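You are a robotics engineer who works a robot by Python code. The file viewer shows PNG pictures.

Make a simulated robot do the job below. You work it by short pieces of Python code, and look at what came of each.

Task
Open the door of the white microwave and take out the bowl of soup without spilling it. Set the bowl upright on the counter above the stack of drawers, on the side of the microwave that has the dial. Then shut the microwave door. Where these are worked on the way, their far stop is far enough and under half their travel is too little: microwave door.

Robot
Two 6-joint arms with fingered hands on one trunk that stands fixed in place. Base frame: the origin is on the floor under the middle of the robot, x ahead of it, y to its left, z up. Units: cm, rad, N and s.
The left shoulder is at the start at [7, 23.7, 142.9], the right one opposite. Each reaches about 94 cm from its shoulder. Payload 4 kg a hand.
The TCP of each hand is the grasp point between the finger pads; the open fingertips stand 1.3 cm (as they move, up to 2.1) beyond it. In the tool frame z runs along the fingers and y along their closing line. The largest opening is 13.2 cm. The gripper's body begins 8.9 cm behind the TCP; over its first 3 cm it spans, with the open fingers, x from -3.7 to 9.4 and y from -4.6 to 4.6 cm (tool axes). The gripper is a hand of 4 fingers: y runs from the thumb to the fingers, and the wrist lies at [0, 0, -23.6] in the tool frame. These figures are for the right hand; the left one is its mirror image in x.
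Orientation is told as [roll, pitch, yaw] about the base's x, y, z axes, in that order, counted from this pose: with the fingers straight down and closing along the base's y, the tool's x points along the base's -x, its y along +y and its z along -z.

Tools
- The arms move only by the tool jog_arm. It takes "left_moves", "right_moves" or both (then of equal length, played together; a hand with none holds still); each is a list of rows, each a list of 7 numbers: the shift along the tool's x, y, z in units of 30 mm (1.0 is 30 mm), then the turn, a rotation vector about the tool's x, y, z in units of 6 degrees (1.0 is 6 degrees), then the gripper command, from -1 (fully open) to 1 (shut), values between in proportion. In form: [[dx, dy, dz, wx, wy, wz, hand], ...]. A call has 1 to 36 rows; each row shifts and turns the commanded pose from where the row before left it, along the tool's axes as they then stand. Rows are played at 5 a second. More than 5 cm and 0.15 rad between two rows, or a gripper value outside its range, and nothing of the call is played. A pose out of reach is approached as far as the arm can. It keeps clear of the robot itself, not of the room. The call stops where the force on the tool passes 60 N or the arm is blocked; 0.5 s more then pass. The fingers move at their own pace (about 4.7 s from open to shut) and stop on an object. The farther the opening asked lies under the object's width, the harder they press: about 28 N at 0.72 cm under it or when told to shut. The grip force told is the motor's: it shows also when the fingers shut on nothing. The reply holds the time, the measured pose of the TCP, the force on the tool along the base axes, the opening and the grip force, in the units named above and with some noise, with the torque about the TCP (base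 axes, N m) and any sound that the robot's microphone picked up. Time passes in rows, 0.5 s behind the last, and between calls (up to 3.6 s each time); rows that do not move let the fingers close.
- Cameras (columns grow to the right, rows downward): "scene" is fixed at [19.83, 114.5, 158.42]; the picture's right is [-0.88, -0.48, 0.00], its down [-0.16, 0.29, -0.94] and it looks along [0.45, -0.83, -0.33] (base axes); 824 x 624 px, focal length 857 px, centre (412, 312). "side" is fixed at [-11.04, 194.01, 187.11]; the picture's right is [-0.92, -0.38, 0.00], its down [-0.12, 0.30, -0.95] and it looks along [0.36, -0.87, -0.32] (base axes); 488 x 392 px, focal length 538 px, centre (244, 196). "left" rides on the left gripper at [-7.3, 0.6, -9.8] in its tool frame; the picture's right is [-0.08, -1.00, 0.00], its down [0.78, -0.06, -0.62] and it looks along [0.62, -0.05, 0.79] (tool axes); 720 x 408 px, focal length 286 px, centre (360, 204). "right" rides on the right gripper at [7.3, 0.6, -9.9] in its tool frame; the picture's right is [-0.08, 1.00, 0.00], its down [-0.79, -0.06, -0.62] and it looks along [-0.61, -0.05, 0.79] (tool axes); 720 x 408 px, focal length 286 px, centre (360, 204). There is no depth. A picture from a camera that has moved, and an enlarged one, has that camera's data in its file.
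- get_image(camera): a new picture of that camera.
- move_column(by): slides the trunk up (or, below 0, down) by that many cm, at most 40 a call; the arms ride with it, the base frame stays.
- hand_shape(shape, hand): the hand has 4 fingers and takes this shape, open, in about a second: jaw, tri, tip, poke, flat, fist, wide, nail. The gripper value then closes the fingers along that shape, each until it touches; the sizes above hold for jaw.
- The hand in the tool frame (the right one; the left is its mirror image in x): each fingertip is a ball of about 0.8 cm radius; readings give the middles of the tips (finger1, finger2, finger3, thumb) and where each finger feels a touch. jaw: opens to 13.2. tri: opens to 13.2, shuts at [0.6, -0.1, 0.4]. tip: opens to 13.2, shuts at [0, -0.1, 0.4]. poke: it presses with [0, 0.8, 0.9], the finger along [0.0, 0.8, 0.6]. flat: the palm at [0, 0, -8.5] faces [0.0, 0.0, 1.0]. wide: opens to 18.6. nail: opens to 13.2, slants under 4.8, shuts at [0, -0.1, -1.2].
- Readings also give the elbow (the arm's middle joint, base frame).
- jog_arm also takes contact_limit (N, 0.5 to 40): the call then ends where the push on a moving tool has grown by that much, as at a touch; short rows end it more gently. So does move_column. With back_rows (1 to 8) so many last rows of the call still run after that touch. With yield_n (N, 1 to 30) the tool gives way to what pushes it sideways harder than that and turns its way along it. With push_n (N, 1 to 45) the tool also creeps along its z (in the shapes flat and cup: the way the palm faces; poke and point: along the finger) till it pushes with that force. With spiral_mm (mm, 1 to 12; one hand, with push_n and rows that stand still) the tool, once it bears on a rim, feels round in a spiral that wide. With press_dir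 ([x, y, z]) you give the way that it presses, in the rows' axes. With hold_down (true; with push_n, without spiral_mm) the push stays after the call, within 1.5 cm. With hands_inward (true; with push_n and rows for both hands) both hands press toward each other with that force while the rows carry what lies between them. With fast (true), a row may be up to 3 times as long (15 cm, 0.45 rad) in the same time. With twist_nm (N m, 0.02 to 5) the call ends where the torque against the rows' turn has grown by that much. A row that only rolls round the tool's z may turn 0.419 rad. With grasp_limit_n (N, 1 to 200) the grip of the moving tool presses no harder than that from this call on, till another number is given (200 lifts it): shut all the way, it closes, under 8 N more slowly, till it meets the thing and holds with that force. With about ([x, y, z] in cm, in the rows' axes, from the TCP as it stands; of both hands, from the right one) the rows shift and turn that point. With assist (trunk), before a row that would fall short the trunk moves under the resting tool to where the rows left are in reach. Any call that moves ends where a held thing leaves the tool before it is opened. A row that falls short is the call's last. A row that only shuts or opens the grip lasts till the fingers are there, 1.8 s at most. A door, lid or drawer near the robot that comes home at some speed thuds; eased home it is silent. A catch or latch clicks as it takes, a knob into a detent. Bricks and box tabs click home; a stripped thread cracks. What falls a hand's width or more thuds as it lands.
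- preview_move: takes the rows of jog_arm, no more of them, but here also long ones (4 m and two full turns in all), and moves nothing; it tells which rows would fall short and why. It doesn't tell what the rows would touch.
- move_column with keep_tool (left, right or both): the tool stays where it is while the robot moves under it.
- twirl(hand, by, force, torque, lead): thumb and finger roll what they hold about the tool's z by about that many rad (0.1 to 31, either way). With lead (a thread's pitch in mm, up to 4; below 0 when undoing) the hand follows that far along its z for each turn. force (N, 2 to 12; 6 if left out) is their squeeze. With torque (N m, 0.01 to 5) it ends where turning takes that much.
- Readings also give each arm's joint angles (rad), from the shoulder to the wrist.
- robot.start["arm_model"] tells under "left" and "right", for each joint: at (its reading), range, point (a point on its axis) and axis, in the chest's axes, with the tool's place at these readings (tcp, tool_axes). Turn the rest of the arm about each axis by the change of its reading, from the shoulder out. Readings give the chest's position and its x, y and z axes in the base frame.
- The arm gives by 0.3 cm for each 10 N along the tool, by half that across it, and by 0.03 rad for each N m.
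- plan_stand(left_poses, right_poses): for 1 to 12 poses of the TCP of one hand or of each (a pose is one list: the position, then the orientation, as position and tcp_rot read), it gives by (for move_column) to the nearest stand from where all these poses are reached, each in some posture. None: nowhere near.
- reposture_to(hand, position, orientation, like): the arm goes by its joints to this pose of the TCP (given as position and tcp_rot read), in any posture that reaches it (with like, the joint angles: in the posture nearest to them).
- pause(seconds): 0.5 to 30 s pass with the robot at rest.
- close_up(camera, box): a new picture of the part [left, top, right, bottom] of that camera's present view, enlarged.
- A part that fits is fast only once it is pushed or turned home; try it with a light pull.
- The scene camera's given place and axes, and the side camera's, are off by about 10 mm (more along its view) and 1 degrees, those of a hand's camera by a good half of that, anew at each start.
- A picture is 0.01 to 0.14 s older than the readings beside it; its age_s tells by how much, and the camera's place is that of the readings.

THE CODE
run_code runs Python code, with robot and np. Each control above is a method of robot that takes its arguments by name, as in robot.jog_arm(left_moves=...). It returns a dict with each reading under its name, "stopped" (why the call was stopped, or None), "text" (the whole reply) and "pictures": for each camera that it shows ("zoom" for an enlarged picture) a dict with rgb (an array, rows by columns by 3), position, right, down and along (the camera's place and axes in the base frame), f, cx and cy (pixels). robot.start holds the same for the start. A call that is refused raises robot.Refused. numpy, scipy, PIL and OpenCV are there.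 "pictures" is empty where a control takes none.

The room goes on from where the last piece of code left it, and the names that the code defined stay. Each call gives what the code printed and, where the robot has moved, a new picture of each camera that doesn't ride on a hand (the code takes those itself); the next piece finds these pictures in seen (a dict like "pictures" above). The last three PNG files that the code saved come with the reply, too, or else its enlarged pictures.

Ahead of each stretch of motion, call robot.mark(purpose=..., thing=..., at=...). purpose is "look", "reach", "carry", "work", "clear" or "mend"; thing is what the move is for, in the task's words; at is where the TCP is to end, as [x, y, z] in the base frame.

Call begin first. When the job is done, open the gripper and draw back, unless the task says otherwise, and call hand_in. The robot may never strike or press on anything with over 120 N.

Request:
begin()

```text
The code runs in /workdir/runs/start0.
time_s: 0.0
left_position: [69.86, 23.73, 111.1]
left_tcp_rot: [-0.001, -0.001, -0.001]
left_force: [0.5, -0.1, 0.3]
left_ft_torque: [0.05, 0.01, -0.01]
left_grip_width: 13.2
left_gripper_force: 0.0
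left_shape: jaw
left_fingertips: [[-2.29, 7.41, 0.46], [-0.01, 7.39, 0.45], [2.28, 7.38, 0.56], [-0.01, -7.64, 0.38]]
left_joint angles: [0.92, 0.0, 0.0, 1.072, 0.0, -1.991, 1.571]
left_elbow: [37.48, 23.22, 123.58]
right_position: [69.89, -23.74, 111.24]
right_tcp_rot: [0.001, 0.001, 0.001]
right_force: [-0.6, 0.7, -0.3]
right_ft_torque: [-0.03, 0.02, -0.01]
right_grip_width: 13.17
right_gripper_force: 0.1
right_shape: jaw
right_fingertips: [[2.28, 7.39, 0.53], [0.0, 7.46, 0.48], [-2.34, 7.36, 0.5], [0.05, -7.55, 0.38]]
right_joint angles: [0.92, 0.0, 0.0, 1.072, 0.0, -1.991, -1.571]
right_elbow: [37.64, -23.77, 123.47]
trunk travel left (down, up): [-91.2, 2.8]
chest position: [0.06, 0.01, 142.79]
chest axes: [[1.0, 0.0, -0.0004], [0.0, 1.0, 0.0], [0.0004, 0.0, 1.0]]
at 0 s; pictures: scene, side
```

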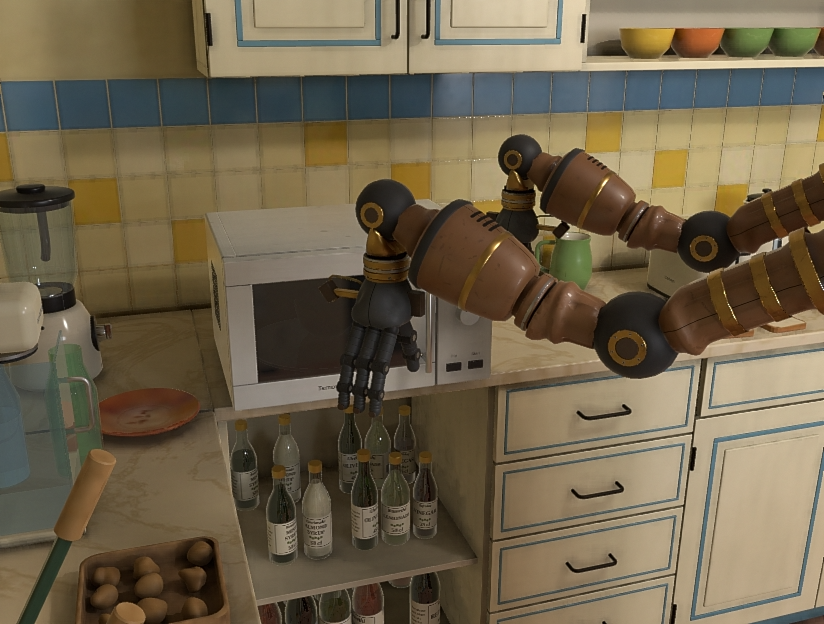

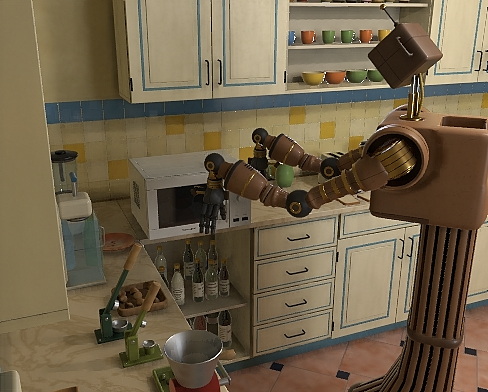

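```python
from PIL import Image
import pprint
pprint.pprint({k:v for k,v in robot.start.items() if k not in('pictures','text')})
P={}
for c in ['scene','side','left','right']:
    r=robot.get_image(camera=c)
    P[c]=r['pictures'][c]
    print(c,{k:v for k,v in P[c].items() if k!='rgb'})
Image.fromarray(P['left']['rgb']).save('l.png')
Image.fromarray(P['right']['rgb']).save('r.png')
```

```text
{'arm_model': {'left': {'at': [0.91944,
                               0.0,
                               0.0,
                               1.07146,
                               0.0,
                               -1.9909,
                               1.5708],
                        'axis': [[0.0, -1.0, 0.0],
                                 [0.606, 0.0, 0.7955],
                                 [0.0, 0.0, 0.0],
                                 [0.0, -1.0, 0.0],
                                 [-0.9129, 0.0, -0.4082],
                                 [0.0001, -1.0, -0.0001],
                                 [-0.0005, -0.0001, 1.0]],
                        'point': [[6.94, 16.37, 0.03],
                                  [6.94, 23.67, 0.03],
                                  [15.49, 23.67, -6.49],
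                                  [37.35, 23.67, -19.2],
                                  [48.6, 23.67, -17.59],
                                  [69.81, 23.67, -8.11],
                                  [69.81, 23.67, -13.61]],
                        'range': [[-1.15192, 2.96706],
                                  [-0.40143, 2.56563],
                                  [0.0, 0.0],
                                  [0.03491, 2.51327],
                                  [-2.86234, 2.86234],
                                  [-2.00713, 2.00713],
                                  [-3.00197, 3.00197]],
                        'slides': [False,
                                   False,
                                   False,
                                   False,
                                   False,
                                   False,
                                   False],
                        'tcp': [69.82, 23.67, -31.75],
                        'tool_axes': [[-1.0, 0.0, -0.0005],
                                      [0.0, 1.0, 0.0001],
                                      [0.0005, 0.0001, -1.0]]},
               'right': {'at': [0.92014,
                                0.0,
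                                0.0,
                                1.07146,
                                0.0,
                                -1.99142,
                                -1.5708],
                         'axis': [[0.0, -1.0, 0.0],
                                  [-0.6054, 0.0, -0.7959],
                                  [0.0, 0.0, 0.0],
                                  [0.0, -1.0, 0.0],
                                  [0.9126, 0.0, 0.4087],
                                  [-0.0001, -1.0, 0.0001],
                                  [0.0004, -0.0001, -1.0]],
                         'point': [[6.94, -16.38, 0.03],
                                   [6.94, -23.67, 0.03],
                                   [15.5, -23.68, -6.48],
                                   [37.36, -23.68, -19.18],
                                   [48.61, -23.68, -17.57],
                                   [69.81, -23.68, -8.07],
                                   [69.82, -23.68, -13.57]],
                         'range': [[-1.15192, 2.96706],
                                   [-0.40143, 2.56563],
                                   [0.0, 0.0],
                                   [0.03491, 2.51327],
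                                   [-2.86234, 2.86234],
                                   [-2.00713, 2.00713],
                                   [-3.00197, 3.00197]],
                         'slides': [False,
                                    False,
                                    False,
                                    False,
                                    False,
                                    False,
                                    False],
                         'tcp': [69.82, -23.68, -31.71],
                         'tool_axes': [[-1.0, 0.0001, -0.0004],
                                       [0.0001, 1.0, -0.0001],
                                       [0.0004, -0.0001, -1.0]]}},
 'chest axes': [[1.0, 0.0, -0.0004], [0.0, 1.0, 0.0], [0.0004, 0.0, 1.0]],
 'chest position': [0.06, 0.01, 142.79],
 'left_elbow': [37.48, 23.22, 123.58],
 'left_fingertips': [[-2.29, 7.41, 0.46],
                     [-0.01, 7.39, 0.45],
                     [2.28, 7.38, 0.56],
                     [-0.01, -7.64, 0.38]],
 'left_force': [0.5, -0.1, 0.3],
 'left_ft_torque': [0.05, 0.01, -0.01],
 'left_grip_width': 13.2,
 'left_gripper_force': 0.0,
 'left_joint angles': [0.92, 0.0, 0.0, 1.072, 0.0, -1.991, 1.571],
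 'left_position': [69.86, 23.73, 111.1],
 'left_shape': 'jaw',
 'left_tcp_rot': [-0.001, -0.001, -0.001],
 'right_elbow': [37.64, -23.77, 123.47],
 'right_fingertips': [[2.28, 7.39, 0.53],
                      [0.0, 7.46, 0.48],
                      [-2.34, 7.36, 0.5],
                      [0.05, -7.55, 0.38]],
 'right_force': [-0.6, 0.7, -0.3],
 'right_ft_torque': [-0.03, 0.02, -0.01],
 'right_grip_width': 13.17,
 'right_gripper_force': 0.1,
 'right_joint angles': [0.92, 0.0, 0.0, 1.072, 0.0, -1.991, -1.571],
 'right_position': [69.89, -23.74, 111.24],
 'right_shape': 'jaw',
 'right_tcp_rot': [0.001, 0.001, 0.001],
 'stopped': None,
 'time_s': 0.0,
 'trunk travel left (down, up)': [-91.2, 2.8]}
scene {'position': array([ 19.83, 114.5 , 158.42]), 'right': array([-0.8763, -0.4817,  0.    ]), 'down': array([-0.159 ,  0.2892, -0.944 ]), 'along': array([ 0.4547, -0.8272, -0.3301]), 'f': 857.2, 'cx': 412.0, 'cy': 312.0, 'age_s': 0.081}
side {'position': array([-11.04, 194.01, 187.11]), 'right': array([-0.9237, -0.3831,  0.    ]), 'down': array([-0.1243,  0.2997, -0.9459]), 'along': array([ 0.3624, -0.8737, -0.3245]), 'f': 538.5, 'cx': 244.0, 'cy': 196.0, 'age_s': 0.116}
left {'position': array([ 77.1 ,  24.  , 120.96]), 'right': array([ 0.0774, -0.997 ,  0.0017]), 'down': array([-0.7848, -0.0599,  0.6168]), 'along': array([-0.6149, -0.0491, -0.7871]), 'f': 285.9, 'cx': 360.0, 'cy': 204.0, 'age_s': 0.038}
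right {'position': array([ 62.67, -23.19, 120.87]), 'right': array([ 0.0753,  0.9972, -0.0011]), 'down': array([ 0.7849, -0.0585,  0.6169]), 'along': array([ 0.6151, -0.0473, -0.7871]), 'f': 285.9, 'cx': 360.0, 'cy': 204.0, 'age_s': 0.034}
at 0 s; pictures: l.png, r.png
```

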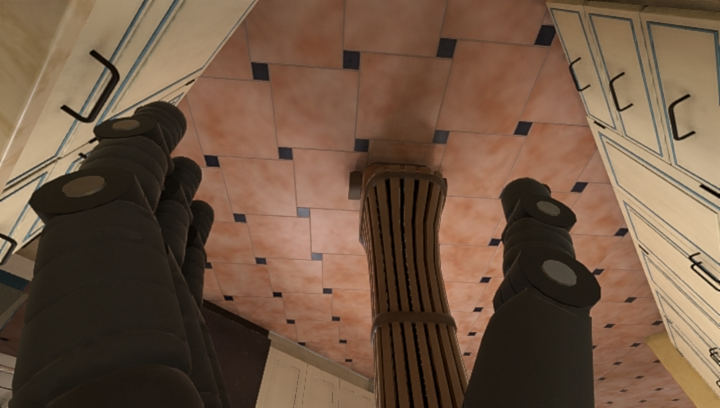

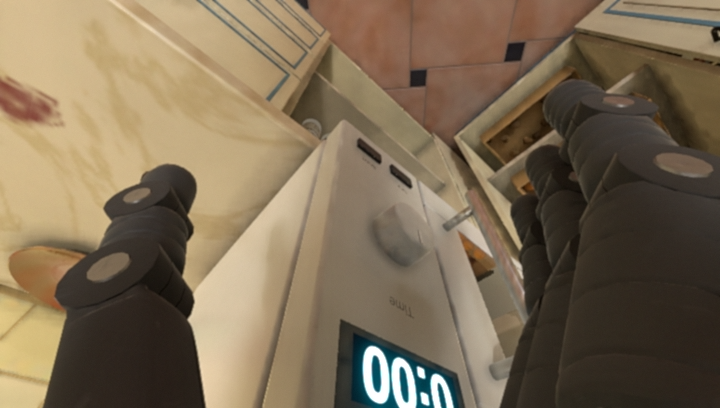

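```python
Z={}
for n,c,b in [('a','scene',[190,170,520,430]),('b','scene',[440,160,824,430]),('c','side',[110,120,340,290])]:
    r=robot.close_up(camera=c,box=b)
    Z[n]=r['pictures']['zoom']
    print({k:v for k,v in Z[n].items() if k!='rgb'},Z[n]['rgb'].shape)
    Image.fromarray(Z[n]['rgb']).save(n+'.png')
```

```text
{'position': array([ 19.83, 114.5 , 158.42]), 'right': array([-0.8763, -0.4817,  0.    ]), 'down': array([-0.159 ,  0.2892, -0.944 ]), 'along': array([ 0.4547, -0.8272, -0.3301]), 'f': 2057.3, 'cx': 548.8, 'cy': 340.8, 'age_s': 0.081} (624, 824, 3)
{'position': array([ 19.83, 114.5 , 158.42]), 'right': array([-0.8763, -0.4817,  0.    ]), 'down': array([-0.159 ,  0.2892, -0.944 ]), 'along': array([ 0.4547, -0.8272, -0.3301]), 'f': 1839.4, 'cx': -60.1, 'cy': 348.5, 'age_s': 0.081} (624, 824, 3)
{'position': array([-11.04, 194.01, 187.11]), 'right': array([-0.9237, -0.3831,  0.    ]), 'down': array([-0.1243,  0.2997, -0.9459]), 'along': array([ 0.3624, -0.8737, -0.3245]), 'f': 1142.6, 'cx': 284.3, 'cy': 176.9, 'age_s': 0.116} (392, 488, 3)
at 0 s; pictures: a.png, b.png, c.png
```

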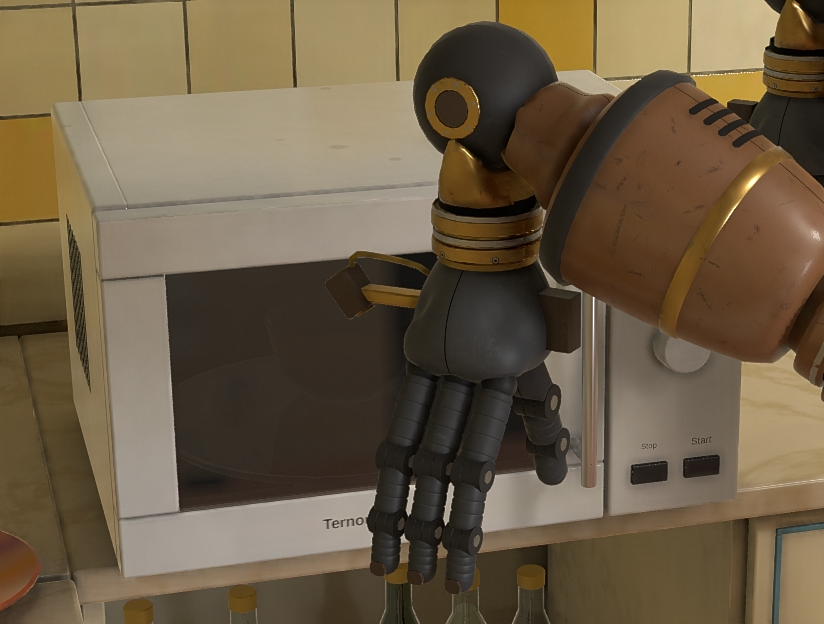

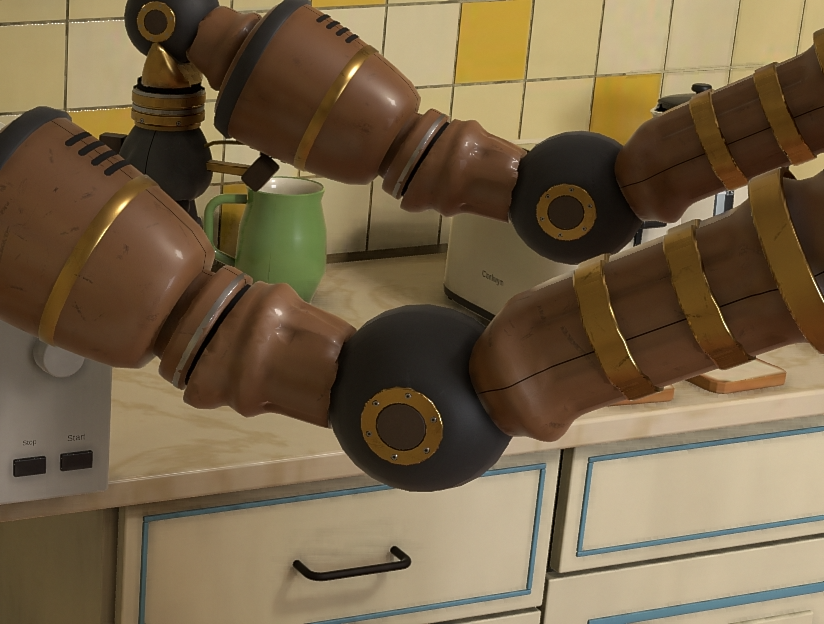

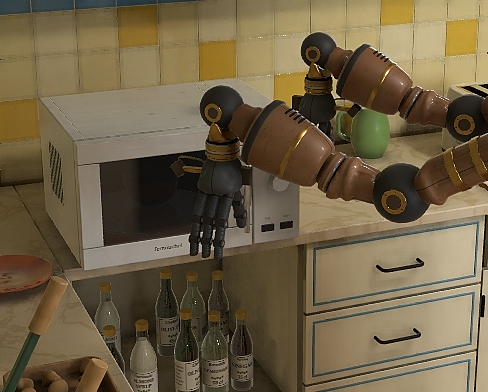

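```python
def zoom(n,c,b):
    r=robot.close_up(camera=c,box=b)
    Z[n]=r['pictures']['zoom']
    Image.fromarray(Z[n]['rgb']).save(n+'.png')
    return Z[n]
def ray(p,u,v):
    d=np.array(p['along'])+np.array(p['right'])*(u-p['cx'])/p['f']+np.array(p['down'])*(v-p['cy'])/p['f']
    return np.array(p['position'],float),d/np.linalg.norm(d)
def tri(*obs):
    A=np.zeros((3,3));b=np.zeros(3);R=[]
    for p,u,v in obs:
        o,d=ray(p,u,v);M=np.eye(3)-np.outer(d,d);A+=M;b+=M@o;R.append((o,M))
    x=np.linalg.solve(A,b)
    return x.round(2),[round(float(np.linalg.norm(M@(x-o))),2) for o,M in R]
def onz(p,u,v,z):
    o,d=ray(p,u,v);return (o+d*(z-o[2])/d[2]).round(2)
def proj(p,x):
    q=np.array(x,float)-p['position'];w=q@p['along']
    return np.array([p['cx']+p['f']*(q@p['right'])/w,p['cy']+p['f']*(q@p['down'])/w])
zoom('d','scene',[390,270,530,400])
zoom('e','right',[300,90,560,290])
zoom('f','side',[190,170,290,250])
```

```text
at 0 s; pictures: d.png, e.png, f.png
```

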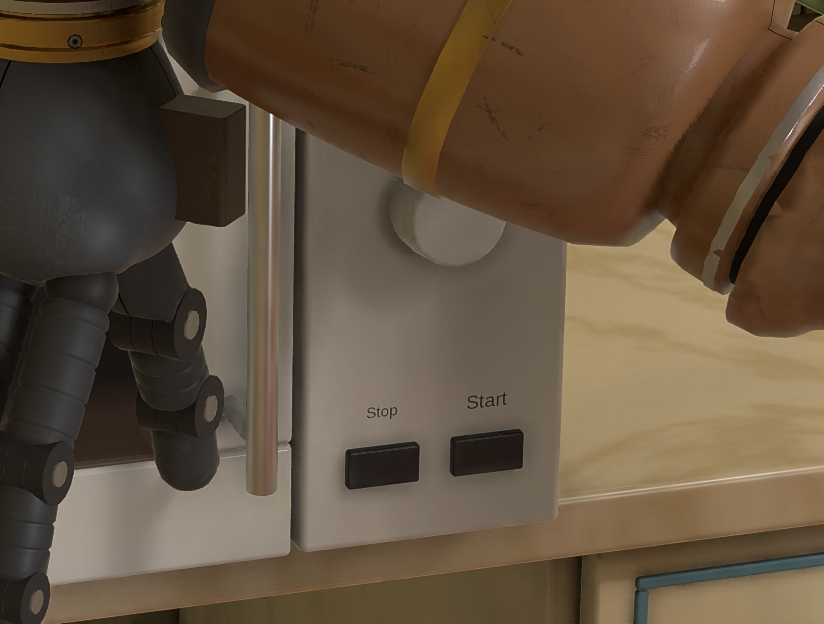

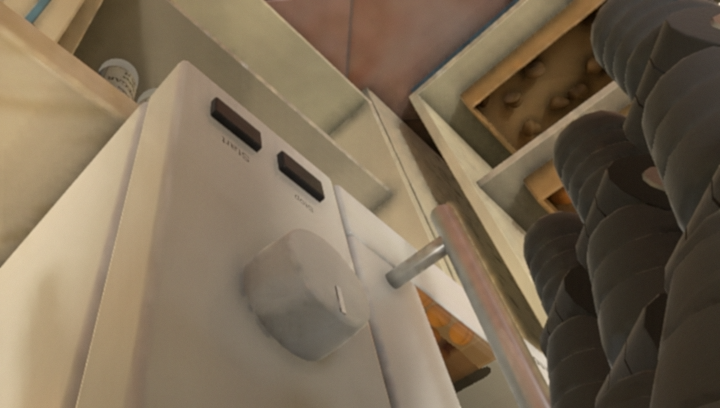

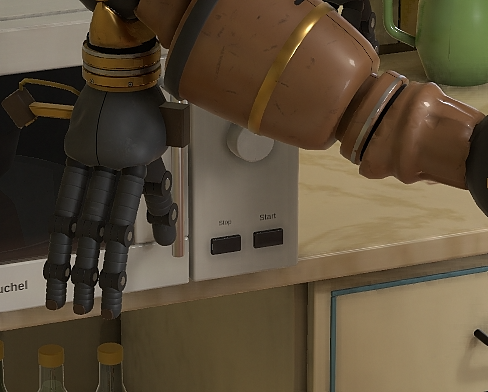

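```python
d,e,f=Z['d'],Z['e'],Z['f']
F={'start':[(d,488,453),(e,238,124),(f,269,238)],
'stop':[(d,383,466),(e,303,175),(f,226,244)],
'cornerBR':[(d,557,519),(e,185,62),(f,297,264)],
'handle_bot':[(d,262,492),(e,444,210),(f,179,256)],
'standoff_base':[(d,232,410),(e,393,279)],
'door_BR':[(d,291,553),(e,336,186),(f,190,280)]}
for k,o in F.items():
    print(k,tri(*o[:2]),tri(*o), tri(o[1],o[-1]) if len(o)>2 else '')
# calibrate with the robot's hand
for c in['scene','side']:
    print(c,[proj(P[c],[69.86-t[0],23.73+t[1],111.1-t[2]]).round(1) for t in robot.start['left_fingertips']], proj(P[c],[69.86,23.73,134.7]),proj(P[c],[69.86,-23.73,134.7]))
print([proj(Z['a'],[69.86-t[0],23.73+t[1],111.1-t[2]]).round(1) for t in robot.start['left_fingertips']], proj(Z['a'],[69.86,23.73,134.7]),proj(Z['b'],[69.86,-23.73,134.7]))
print([proj(Z['f'],[69.86-t[0],23.73+t[1],111.1-t[2]]).round(1) for t in robot.start['left_fingertips']], proj(Z['c'],[69.86,23.73,134.7]),proj(Z['c'],[69.86,-23.73,134.7]))
```

```text
start (array([ 79.15, -22.77,  94.55]), [2.45, 2.45]) (array([ 78.77, -22.76,  95.06]), [2.6, 2.35, 0.56]) (array([ 77.4 , -23.03,  94.98]), [1.08, 1.08])
stop (array([ 82.45, -19.44,  94.43]), [2.27, 2.27]) (array([ 81.95, -19.5 ,  95.05]), [2.44, 2.19, 0.69]) (array([ 80.61, -19.79,  94.99]), [1.02, 1.02])
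cornerBR (array([ 76.93, -25.27,  91.48]), [2.56, 2.56]) (array([ 76.69, -25.24,  91.87]), [2.66, 2.48, 0.39]) (array([ 75.35, -25.53,  91.79]), [1.16, 1.16])
handle_bot (array([ 84.16, -11.87,  95.82]), [2.03, 2.03]) (array([ 83.62, -12.08,  96.35]), [2.26, 1.93, 0.75]) (array([ 82.4 , -12.48,  96.21]), [0.86, 0.86])
standoff_base (array([ 87.33, -14.79,  97.5 ]), [1.82, 1.82]) (array([ 87.33, -14.79,  97.5 ]), [1.82, 1.82]) 
door_BR (array([ 85.38, -16.99,  91.11]), [2.1, 2.1]) (array([ 84.78, -17.09,  91.79]), [2.34, 1.99, 0.8]) (array([ 83.46, -17.42,  91.8 ]), [0.89, 0.89])
scene [array([367. , 412.1]), array([382.6, 415.9]), array([398.5, 420.6]), array([437.4, 373.6])] [411.04774987 216.16026717] [546.52878887 160.93848736]
side [array([204.6, 232. ]), array([210.2, 232.9]), array([215.9, 234.1]), array([227.1, 218.8])] [217.79782545 164.21929388] [263.7787514  137.41189237]
[array([440.9, 581.1]), array([478.3, 590.1]), array([516.5, 601.4]), array([609.8, 488.6])] [546.51457747 110.7824051 ] [228.57505162  24.34863934]
[array([ 71. , 303.3]), array([ 98.5, 307.6]), array([126.3, 313.5]), array([181., 239.])] [228.7037054  109.46706628] [326.26694773  52.58658908]
at 0 s; pictures: none, as the robot has not moved
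```

```python
zoom('g','scene',[340,120,560,290])
zoom('h','scene',[570,190,790,390])
zoom('i','side',[195,120,325,225])
```

```text
at 0 s; pictures: g.png, h.png, i.png
```

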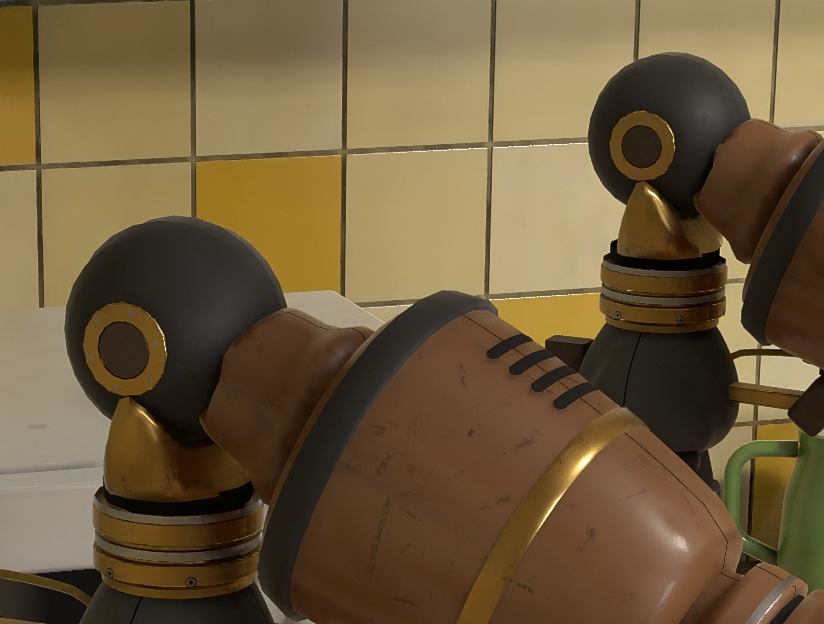

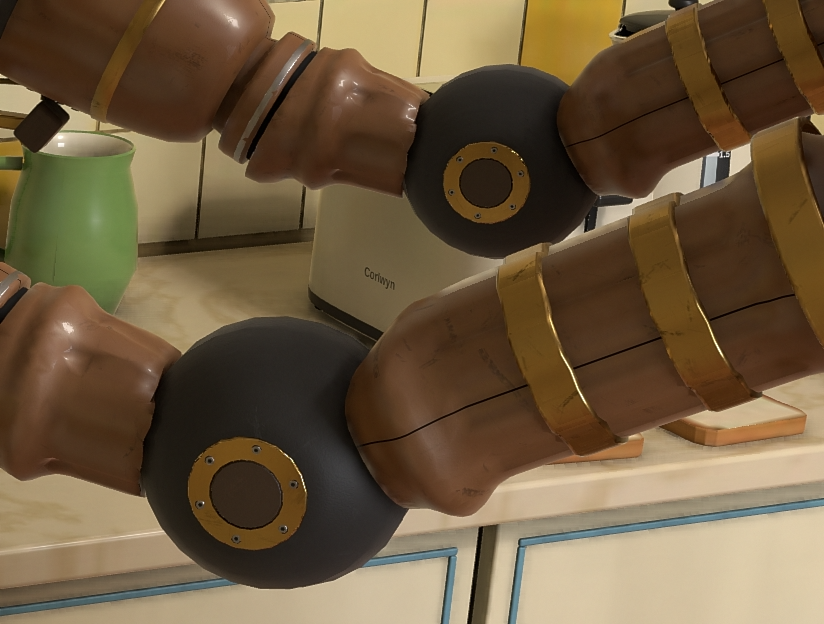

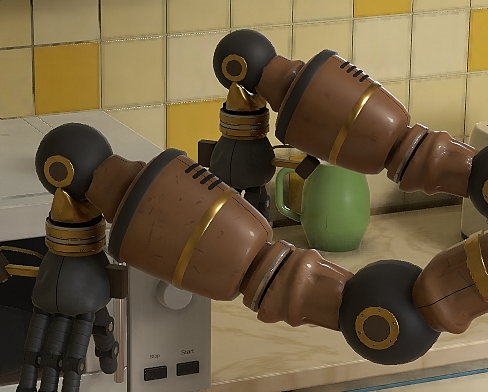

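```python
from scipy.spatial.transform import Rotation as Rot
from scipy.optimize import least_squares
np.set_printoptions(suppress=True,precision=3,linewidth=150)
R0=np.diag([-1.,1,-1])
def Rof(rpy): return Rot.from_euler('xyz',rpy).as_matrix()@R0
def rpyof(R): return Rot.from_matrix(R@R0.T).as_euler('xyz')
for k,c in dict(a='scene',b='scene',c='side',d='scene',e='right',f='side',g='scene',h='scene',i='side').items(): Z[k]['cam']=c
for c in P: P[c]['cam']=c
CAL={c:np.zeros(6) for c in['scene','side','right','left']}
def cor(p,cal=None):
    x=(cal or CAL)[p['cam']]
    M=np.stack([p['right'],p['down'],p['along']],1)
    M2=M@Rot.from_rotvec(x[3:]).as_matrix()
    q=dict(p);q['position']=np.array(p['position'])+M@x[:3];q['right'],q['down'],q['along']=M2.T
    return q
LW=[69.87,23.68,134.66];RW=[69.87,-23.67,134.69];LE=[37.41,23.68,123.58];RE=[37.42,-23.67,123.6]
lt=[[69.88-t[0],23.68+t[1],111.05-t[2]] for t in [[-2.3,7.4,.5],[0,7.4,.5],[2.3,7.4,.5],[0,-7.6,.4]]]
KN=[(Z['g'],176,327,LW,2),(Z['g'],669,133,RW,2),(Z['h'],280,452,LE,3),(Z['h'],502,161.5,RE,3),
(Z['i'],74,161,LW,1),(Z['i'],244.5,61,RW,1),(Z['i'],391,312,LE,1),(Z['c'],465,119,RE,1.5),
(Z['a'],385,561,lt[0],3),(Z['a'],422,570,lt[1],3),(Z['a'],460,580,lt[2],3),(Z['a'],551,469,lt[3],3),
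(Z['f'],56,300,lt[0],2),(Z['f'],83,304,lt[1],2),(Z['f'],110,309,lt[2],2),(Z['f'],164,235,lt[3],2)]
cams=['scene','side','right','left']
def fit(KN,F,extra=None):
    keys=list(F)
    x0=np.concatenate([np.concatenate([CAL[c] for c in cams])]+[tri(*[(cor(o[0]),o[1],o[2]) for o in F[k]])[0] for k in keys])
    def res(x):
        cal={c:x[6*i:6*i+6] for i,c in enumerate(cams)};r=[]
        for c in cams:
            s=1 if c in('scene','side') else .55
            r+=list(cal[c]/(s*np.array([.8,.8,1.4,.015,.015,.015])))
        for p,u,v,X,s in KN: r+=list((proj(cor(p,cal),X)-[u,v])/s)
        pts={k:x[24+3*i:27+3*i] for i,k in enumerate(keys)}
        for k in keys:
            for p,u,v in F[k]: r+=list((proj(cor(p,cal),pts[k])-[u,v])/2)
        if extra: r+=list(extra(cal,pts))
        return np.array(r)
    s=least_squares(res,x0)
    for i,c in enumerate(cams): CAL[c]=s.x[6*i:6*i+6]
    return {k:s.x[24+3*i:27+3*i] for i,k in enumerate(keys)},s
pts,s=fit(KN,F)
print(CAL);print(s.fun.round(1));pprint.pprint(pts)
```

```text
{'scene': array([ 0.449,  1.098, -1.386,  0.   ,  0.025,  0.006]), 'side': array([-0.321, -0.354, -0.699, -0.004,  0.008,  0.002]), 'right': array([ 0.189,  0.167,  0.862,  0.001,  0.001, -0.002]), 'left': array([-0.,  0., -0.,  0., -0.,  0.])}
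[ 0.6  1.4 -1.   0.   1.7  0.4 -0.4 -0.4 -0.5 -0.2  0.5  0.1  0.4  0.4  1.1  0.1  0.1 -0.2 -0.   0.  -0.   0.  -0.   0.   0.   0.4 -0.3  0.1  0.6
  0.3  0.2 -0.2 -0.2  1.  -0.6  0.2  0.   0.   2.7 -0.4 -0.3 -0.1 -0.3 -0.2 -0.4 -0.6  0.   0.3 -0.5 -0.6 -0.2 -0.4  0.2 -0.6  0.2 -0.4  0.4  0.3
  0.1  0.5 -0.  -0.1  0.3  0.2  0.1  0.5  0.1  0.2 -0.1 -0.1 -0.  -0.   0.2  0.2  0.2  0.3  0.   0.3 -0.1 -0.2 -0.3 -0.3 -0.1 -0.6 -0.2 -0.6 -0.1
 -0.8 -0.4  0.5]
{'cornerBR': array([ 74.611, -25.554,  91.655]),
 'door_BR': array([ 82.567, -17.556,  91.728]),
 'handle_bot': array([ 81.521, -12.857,  96.255]),
 'standoff_base': array([ 84.21 , -15.575,  98.155]),
 'start': array([ 76.584, -23.042,  95.032]),
 'stop': array([ 79.696, -19.881,  95.056])}
at 0 s; pictures: none, as the robot has not moved
```

```python
a=cor(Z['a']);b=cor(Z['b']);c_=cor(Z['c']);S=cor(P['scene']);SD=cor(P['side']);RC=cor(P['right'])
print('door BL',onz(a,123,577,91.7),onz(c_,84,270,91.7))
print('door BR',onz(a,604,517,91.7),'corner',onz(a,736,499,91.7))
ang=np.radians(45)
U=np.array([np.cos(ang),np.sin(ang),0]);N=np.array([-np.sin(ang),np.cos(ang),0]);UP=np.array([0,0,1.])
def K(x): x=np.array(x,float);return np.array([x@U,x@N,x[2]]).round(2)
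def W(u,n,z): return u*U+n*N+z*UP
def onn(p,u,v,n):
    o,d=ray(p,u,v);return (o+d*(n-o@N)/(d@N))
def onu(p,u,v,uu):
    o,d=ray(p,u,v);return (o+d*(uu-o@U)/(d@U))
for k in pts: print(k,K(pts[k]))
n0=-70.8
for nm,uv in dict(BL=(123,577),TL=(97,222),TLb=(95,211),winTL=(165,274),winBL=(179,511),BR=(604,517)).items(): print(nm,K(onn(a,*uv,n0)))
print('side',K(onn(c_,84,270,n0)),K(onn(c_,75,143,n0)))
for z in(119,120,121): print(z,'back top',K(onz(a,53,103,z)),K(onz(a,588,70,z)),K(onz(a,95,211,z)))
for z in(90,91,91.5):
    print(z,'counter edge',K(onz(cor(Z['d']),560,501,z)),K(onz(cor(Z['d']),820,469,z)),K(onz(b,820,385,z)),K(onz(a,76,570,z)),'| right',K(onz(RC,320,142,z)),K(onz(RC,130,0,z)))
    print('wall',K(onz(b,400,256,z)),K(onz(a,20,335,z)))
    print('left counter edge',K(onz(S,215,420,z)),K(onz(S,250,620,z)))
    print('mug',K(onz(cor(Z['i']),335,250,z)),'toaster',K(onz(b,446,297,z)),K(onz(b,490,322,z)),'bread',K(onz(b,610,405,z)),K(onz(b,672,401,z)),'plate',K(onz(S,150,415,z+1.5)))
    print('orange',K(onz(RC,45,275,z)),'stain',K(onz(RC,30,100,z)))
for nm,uv in dict(TL=(122,507),TR=(558,449)).items(): print('drawer',nm,K(onn(b,*uv,-74)))
print(K([7,23.7,142.9]),K([7,-23.7,142.9]),K([69.86,23.73,111]),K([69.86,-23.73,111]))
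```

```text
door BL [108.98   8.6   91.7 ] [109.09   8.7   91.7 ]
door BR [ 82.44 -17.42  91.7 ] corner [ 74.62 -25.48  91.7 ]
start [ 37.86 -70.45  95.03]
stop [ 42.29 -70.41  95.06]
cornerBR [ 34.69 -70.83  91.66]
handle_bot [ 48.55 -66.73  96.25]
standoff_base [ 48.53 -70.56  98.15]
door_BR [ 45.97 -70.8   91.73]
BL [ 83.16 -70.8   91.79]
TL [ 83.18 -70.8  118.77]
TLb [ 83.26 -70.8  119.56]
winTL [ 78.77 -70.8  114.61]
winBL [ 78.82 -70.8   96.48]
BR [ 45.9  -70.8   91.61]
side [ 83.33 -70.8   91.79] [ 83.57 -70.8  119.37]
119 back top [  82.94 -108.53  119.  ] [  34.83 -108.23  119.  ] [ 83.09 -72.85 119.  ]
120 back top [  83.25 -103.98  120.  ] [  36.37 -103.68  120.  ] [ 83.4  -69.21 120.  ]
121 back top [ 83.56 -99.41 121.  ] [ 37.93 -99.12 121.  ] [ 83.7  -65.57 121.  ]
90 counter edge [ 32.36 -75.94  90.  ] [ 20.56 -75.82  90.  ] [-49.84 -77.53  90.  ] [ 86.09 -76.86  90.  ] | right [ 34.56 -75.21  90.  ] [ 14.3  -75.12  90.  ]
wall [ -32.81 -133.61   90.  ] [  86.22 -133.88   90.  ]
left counter edge [ 86.58 -71.7   90.  ] [ 87.72 -16.83  90.  ]
mug [  -7.71 -119.29   90.  ] toaster [ -28.8  -116.31   90.  ] [ -28.41 -106.33   90.  ] bread [-24.72 -79.13  90.  ] [-31.61 -78.19  90.  ] plate [ 97.38 -73.95  91.5 ]
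orange [  13.94 -124.97   90.  ] stain [  8.72 -91.22  90.  ]
91 counter edge [ 33.28 -73.81  91.  ] [ 21.66 -73.69  91.  ] [-47.69 -75.37  91.  ] [ 86.22 -74.71  91.  ] | right [ 34.36 -74.75  91.  ] [ 14.76 -74.66  91.  ]
wall [ -30.93 -130.63   91.  ] [  86.34 -130.89   91.  ]
left counter edge [ 86.71 -69.64  91.  ] [ 87.83 -15.56  91.  ]
mug [  -6.29 -116.57   91.  ] toaster [ -26.98 -113.58   91.  ] [ -26.59 -103.76   91.  ] bread [-22.95 -76.95  91.  ] [-29.74 -76.03  91.  ] plate [ 97.35 -71.79  92.5 ]
orange [  14.42 -122.87   91.  ] stain [  9.38 -90.23  91.  ]
91.5 counter edge [ 33.74 -72.75  91.5 ] [ 22.21 -72.63  91.5 ] [-46.63 -74.3   91.5 ] [ 86.29 -73.63  91.5 ] | right [ 34.25 -74.51  91.5 ] [ 15.   -74.42  91.5 ]
wall [ -29.99 -129.14   91.5 ] [  86.41 -129.4    91.5 ]
left counter edge [ 86.77 -68.6   91.5 ] [ 87.88 -14.93  91.5 ]
mug [  -5.59 -115.22   91.5 ] toaster [ -26.06 -112.22   91.5 ] [ -25.68 -102.47   91.5 ] bread [-22.08 -75.86  91.5 ] [-28.81 -74.95  91.5 ] plate [ 97.33 -70.72  93.  ]
orange [  14.66 -121.81   91.5 ] stain [  9.7  -89.73  91.5 ]
drawer TL [ 31.82 -74.    88.26]
drawer TR [-15.06 -74.    88.3 ]
[ 21.71  11.81 142.9 ] [-11.81 -21.71 142.9 ] [ 66.18 -32.62 111.  ] [ 32.62 -66.18 111.  ]
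at 0 s; pictures: none, as the robot has not moved
```

```python
import cv2
def zoom(n,c,b,k=1,save=True):
    acc=0
    for i in range(k):
        r=robot.close_up(camera=c,box=b);acc=acc+r['pictures']['zoom']['rgb'].astype(float)
    Z[n]=r['pictures']['zoom'];Z[n]['cam']=c;Z[n]['avg']=acc/k
    if save: Image.fromarray((acc/k).astype(np.uint8)).save(n+'.png')
    return Z[n]
def enh(n,lo,hi,bl=1.0):
    im=cv2.GaussianBlur(Z[n]['avg'],(0,0),bl)
    Image.fromarray(np.clip((im-lo)/(hi-lo)*255,0,255).astype(np.uint8)).save(n+'.png')
zoom('j','scene',[245,265,425,395],4,False);enh('j',25,80)
zoom('k','side',[150,180,230,240],4,False);enh('k',15,70,.7)
```

```text
at 0 s; pictures: j.png, k.png
```

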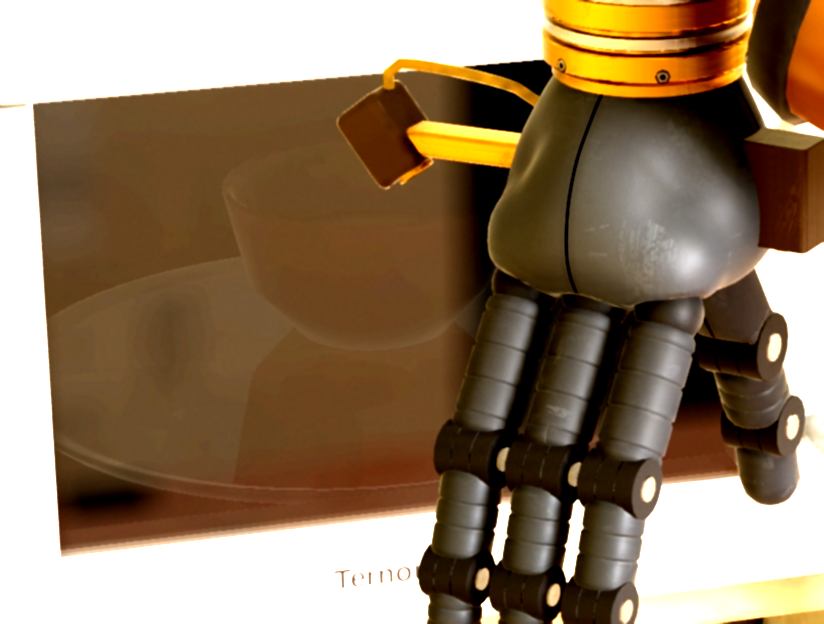

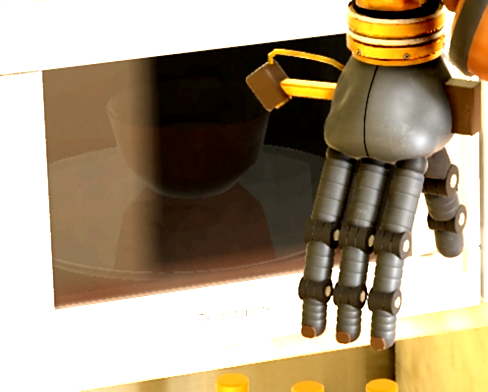

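```python
j=cor(Z['j']);k_=cor(Z['k'])
def circ(X):
    X=np.array(X)[:,:2];A=np.c_[2*X,np.ones(len(X))];s=np.linalg.lstsq(A,(X**2).sum(1),rcond=None)[0]
    r=np.sqrt(s[2]+s[:2]@s[:2]);return s[:2].round(2),round(r,2),np.std(np.linalg.norm(X-s[:2],axis=1)).round(2)
for z in(94,95,96,97,98):
    print(z,'tt',circ([K(onz(j,*uv,z)) for uv in[(240,257),(140,277),(55,315),(60,443),(150,475),(280,490),(420,483)]]),circ([K(onz(k_,*uv,z)) for uv in[(112,146),(55,163),(56,258),(150,273),(250,262),(300,243),(322,157),(270,145)]]),
      'foot',K(onz(j,380,350,z)),K(onz(k_,192,197,z)))
for z in(101,102,103,104,105):
    print(z,'rim',circ([K(onz(j,*uv,z)) for uv in[(222,186),(250,157),(330,141),(260,212),(350,223),(430,219)]]),K(onz(k_,106,106,z)),K(onz(k_,270,104,z)))
```

```text
94 tt (array([ 62.82, -94.32]), np.float64(15.1), np.float64(0.08)) (array([ 62.7 , -94.82]), np.float64(14.77), np.float64(0.42)) foot [ 61.07 -94.9   94.  ] [ 61.36 -95.34  94.  ]
95 tt (array([ 63.33, -91.76]), np.float64(14.86), np.float64(0.08)) (array([ 63.41, -92.25]), np.float64(14.61), np.float64(0.41)) foot [ 61.61 -92.34  95.  ] [ 62.09 -92.77  95.  ]
96 tt (array([ 63.83, -89.21]), np.float64(14.62), np.float64(0.08)) (array([ 64.13, -89.69]), np.float64(14.46), np.float64(0.41)) foot [ 62.14 -89.77  96.  ] [ 62.82 -90.2   96.  ]
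97 tt (array([ 64.34, -86.66]), np.float64(14.38), np.float64(0.08)) (array([ 64.85, -87.12]), np.float64(14.3), np.float64(0.4)) foot [ 62.67 -87.21  97.  ] [ 63.55 -87.62  97.  ]
98 tt (array([ 64.85, -84.11]), np.float64(14.14), np.float64(0.08)) (array([ 65.56, -84.56]), np.float64(14.14), np.float64(0.4)) foot [ 63.2  -84.65  98.  ] [ 64.28 -85.06  98.  ]
101 rim (array([ 60.9 , -98.42]), np.float64(6.25), np.float64(0.18)) [  66.87 -100.09  101.  ] [ 54.52 -95.45 101.  ]
102 rim (array([ 61.5 , -95.48]), np.float64(6.14), np.float64(0.18)) [ 67.6  -97.26 102.  ] [ 55.39 -92.67 102.  ]
103 rim (array([ 62.09, -92.54]), np.float64(6.04), np.float64(0.18)) [ 68.32 -94.43 103.  ] [ 56.26 -89.89 103.  ]
104 rim (array([ 62.7, -89.6]), np.float64(5.92), np.float64(0.17)) [ 69.05 -91.59 104.  ] [ 57.13 -87.11 104.  ]
105 rim (array([ 63.3 , -86.66]), np.float64(5.81), np.float64(0.17)) [ 69.78 -88.76 105.  ] [ 57.99 -84.34 105.  ]
at 0 s; pictures: none, as the robot has not moved
```

```python
def frame(yaw,pitch=0,roll=0):
    # z along fingers at yaw (deg), pitch down (deg); roll 0: tool x down, y to the left
    y,p=np.radians([yaw,pitch])
    z=np.array([np.cos(y)*np.cos(p),np.sin(y)*np.cos(p),-np.sin(p)]);yy=np.array([-np.sin(y),np.cos(y),0]);x=np.cross(yy,z)
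    return np.stack([x,yy,z],1)@Rot.from_euler('z',roll,degrees=True).as_matrix()
for x in(90,96,99,100,101,102,104,106,108,112):
    r=robot.plan_stand(right_poses=[[x,-20,101]+list(rpyof(frame(0,3,0)))])
    print(x,r['text'])
for yaw in(-10,-20,-30,-45):
    r=robot.plan_stand(right_poses=[[108,-20,101]+list(rpyof(frame(yaw,3,0)))]);print(yaw,r['text'])
    r=robot.plan_stand(left_poses=[[108,-20,101]+list(rpyof(frame(yaw,3,0)))]);print(yaw,r['text'])
print([m for m in dir(robot) if not m.startswith('_')])
```

```text
90 by: -40.0
96 by: -40.0
99 by: None
100 by: None
101 by: None
102 by: None
104 by: None
106 by: None
108 by: None
112 by: None
-10 by: None
-10 by: None
-20 by: None
-20 by: None
-30 by: None
-30 by: None
-45 by: None
-45 by: None
['Refused', 'start']
at 0 s; pictures: scene, side
```

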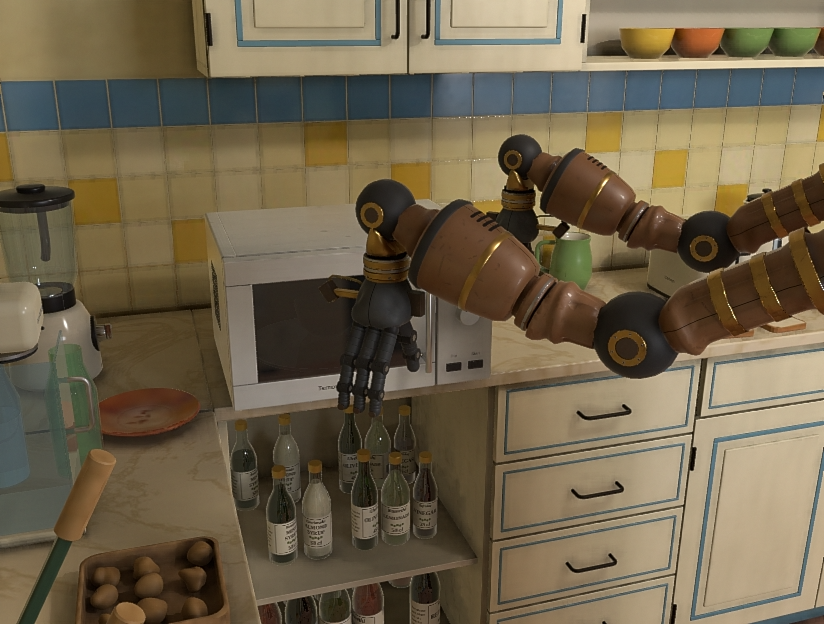

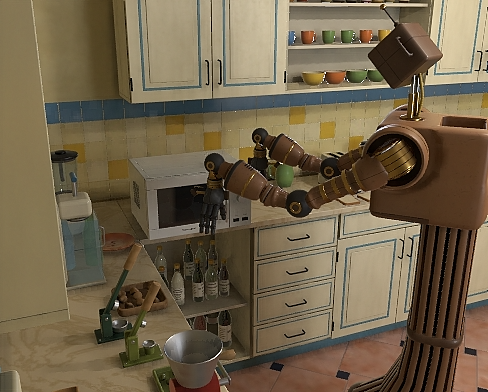

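```python
ST=dict(robot.start)
def pose(h): return np.array(ST[h+'_position'],float),Rof(ST[h+'_tcp_rot'])
def row(p0,R0_,p1,R1,g):
    return list(R0_.T@(np.array(p1)-p0)/3)+list(Rot.from_matrix(R0_.T@R1).as_rotvec()/np.radians(6))+[g]
for h,p,R in[('right',[108,-23.7,142.8],frame(0,0,0)),('right',[100,-23.7,142.8],frame(0,0,0)),('right',[108,-20,101],frame(0,0,0)),('left',[108,-20,142.8],frame(-25,0,0)),('left',[108,-20,101],frame(-25,0,0)),('right',[104,-20,101],frame(0,0,0))]:
    r=robot.preview_move(**{h+'_moves':[row(*pose(h),p,R,-1)]})
    print(h,p,r['text']);print({k:v for k,v in r.items() if k not in('text','pictures')})
```

```text
right [108, -23.7, 142.8] right hand would fall short: row 1 (row 1: the arm is stretched; short by 10.9 cm and 0.332 rad; no clear posture reaches the last pose from here; with assist the robot looks for a place from which the rows are in reach)
right fingertips at the last pose, as now bent (base frame): [[108.5, -16.3, 140.5], [108.5, -16.2, 142.8], [108.5, -16.2, 145.1], [108.3, -31.1, 142.8]]
{'stopped': None, 'right hand would fall short': 'row 1 (row 1: the arm is stretched; short by 10.9 cm and 0.332 rad; no clear posture reaches the last pose from here; with assist the robot looks for a place from which the rows are in reach)', 'right fingertips at the last pose, as now bent (base frame)': [[108.5, -16.3, 140.5], [108.5, -16.2, 142.8], [108.5, -16.2, 145.1], [108.3, -31.1, 142.8]]}
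right [100, -23.7, 142.8] every row is in reach
right fingertips at the last pose, as now bent (base frame): [[100.5, -16.2, 140.4], [100.5, -16.2, 142.7], [100.5, -16.2, 145.0], [100.3, -31.1, 142.8]]
{'stopped': None, 'every row is in reach': '', 'right fingertips at the last pose, as now bent (base frame)': [[100.5, -16.2, 140.4], [100.5, -16.2, 142.7], [100.5, -16.2, 145.0], [100.3, -31.1, 142.8]]}
right [108, -20, 101] right hand would fall short: row 1 (row 1: the arm is stretched; short by 16.6 cm and 0.663 rad; no clear posture reaches the last pose from here; with assist the robot looks for a place from which the rows are in reach)
right fingertips at the last pose, as now bent (base frame): [[108.5, -12.6, 98.6], [108.5, -12.6, 100.9], [108.5, -12.6, 103.2], [108.4, -27.5, 101.0]]
{'stopped': None, 'right hand would fall short': 'row 1 (row 1: the arm is stretched; short by 16.6 cm and 0.663 rad; no clear posture reaches the last pose from here; with assist the robot looks for a place from which the rows are in reach)', 'right fingertips at the last pose, as now bent (base frame)': [[108.5, -12.6, 98.6], [108.5, -12.6, 100.9], [108.5, -12.6, 103.2], [108.4, -27.5, 101.0]]}
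left [108, -20, 142.8] left hand would fall short: row 1 (row 1: the arm is stretched; short by 27.1 cm and 0.663 rad; no clear posture reaches the last pose from here; with assist the robot looks for a place from which the rows are in reach)
left fingertips at the last pose, as now bent (base frame): [[111.7, -13.6, 145.0], [111.7, -13.5, 142.7], [111.7, -13.5, 140.4], [105.2, -27.1, 142.7]]
{'stopped': None, 'left hand would fall short': 'row 1 (row 1: the arm is stretched; short by 27.1 cm and 0.663 rad; no clear posture reaches the last pose from here; with assist the robot looks for a place from which the rows are in reach)', 'left fingertips at the last pose, as now bent (base frame)': [[111.7, -13.6, 145.0], [111.7, -13.5, 142.7], [111.7, -13.5, 140.4], [105.2, -27.1, 142.7]]}
left [108, -20, 101] left hand would fall short: row 1 (row 1: the arm is stretched; short by 30.8 cm and 0.838 rad; no clear posture reaches the last pose from here; with assist the robot looks for a place from which the rows are in reach)
left fingertips at the last pose, as now bent (base frame): [[111.6, -13.5, 103.2], [111.6, -13.5, 100.9], [111.6, -13.5, 98.6], [105.2, -27.1, 100.9]]
{'stopped': None, 'left hand would fall short': 'row 1 (row 1: the arm is stretched; short by 30.8 cm and 0.838 rad; no clear posture reaches the last pose from here; with assist the robot looks for a place from which the rows are in reach)', 'left fingertips at the last pose, as now bent (base frame)': [[111.6, -13.5, 103.2], [111.6, -13.5, 100.9], [111.6, -13.5, 98.6], [105.2, -27.1, 100.9]]}
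right [104, -20, 101] right hand would fall short: row 1 (row 1: the arm is stretched; short by 12.2 cm and 0.541 rad; no clear posture reaches the last pose from here; with assist the robot looks for a place from which the rows are in reach)
right fingertips at the last pose, as now bent (base frame): [[104.5, -12.6, 98.6], [104.5, -12.6, 100.9], [104.5, -12.6, 103.2], [104.4, -27.5, 101.0]]
{'stopped': None, 'right hand would fall short': 'row 1 (row 1: the arm is stretched; short by 12.2 cm and 0.541 rad; no clear posture reaches the last pose from here; with assist the robot looks for a place from which the rows are in reach)', 'right fingertips at the last pose, as now bent (base frame)': [[104.5, -12.6, 98.6], [104.5, -12.6, 100.9], [104.5, -12.6, 103.2], [104.4, -27.5, 101.0]]}
at 0 s; pictures: scene, side
```

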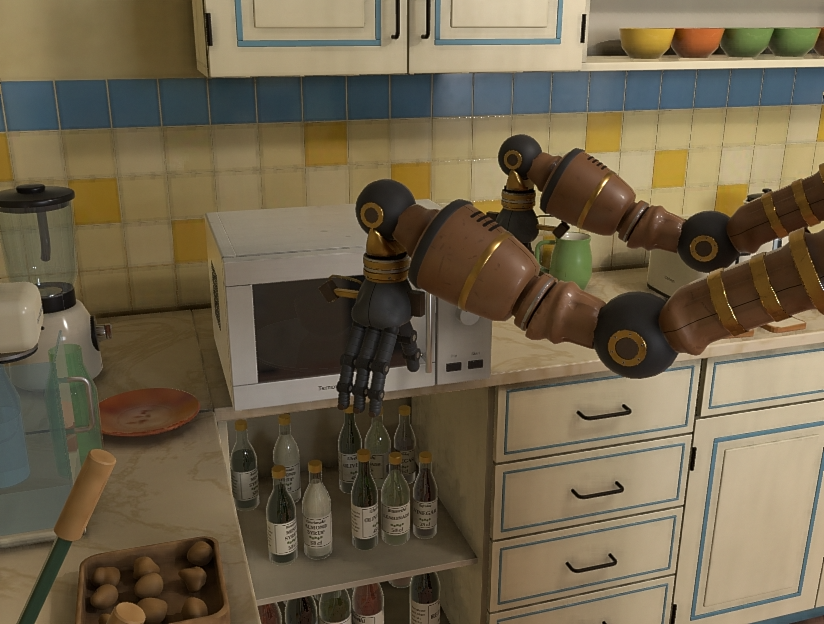

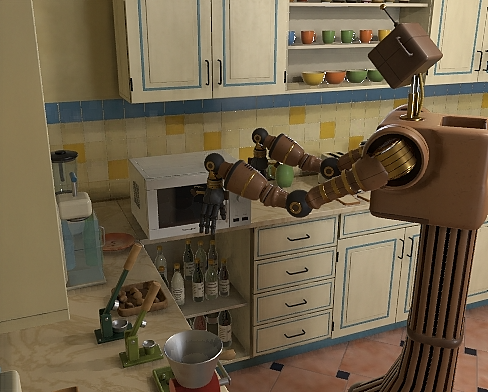

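```python
zoom('m','side',[40,190,260,392])
zoom('n','side',[240,110,420,240])
zoom('o','right',[0,180,200,380])
for x in(97,98,99,100):
  for z in (142.8,103):
    r=robot.plan_stand(right_poses=[[x,-23.7,z]+list(rpyof(frame(0,0.5,0)))])
    print(x,z,r['text'])
```

```text
97 142.8 by: 0.0
97 103 by: -40.0
98 142.8 by: None
98 103 by: None
99 142.8 by: None
99 103 by: None
100 142.8 by: None
100 103 by: None
at 0 s; pictures: scene, side, m.png, n.png, o.png
```

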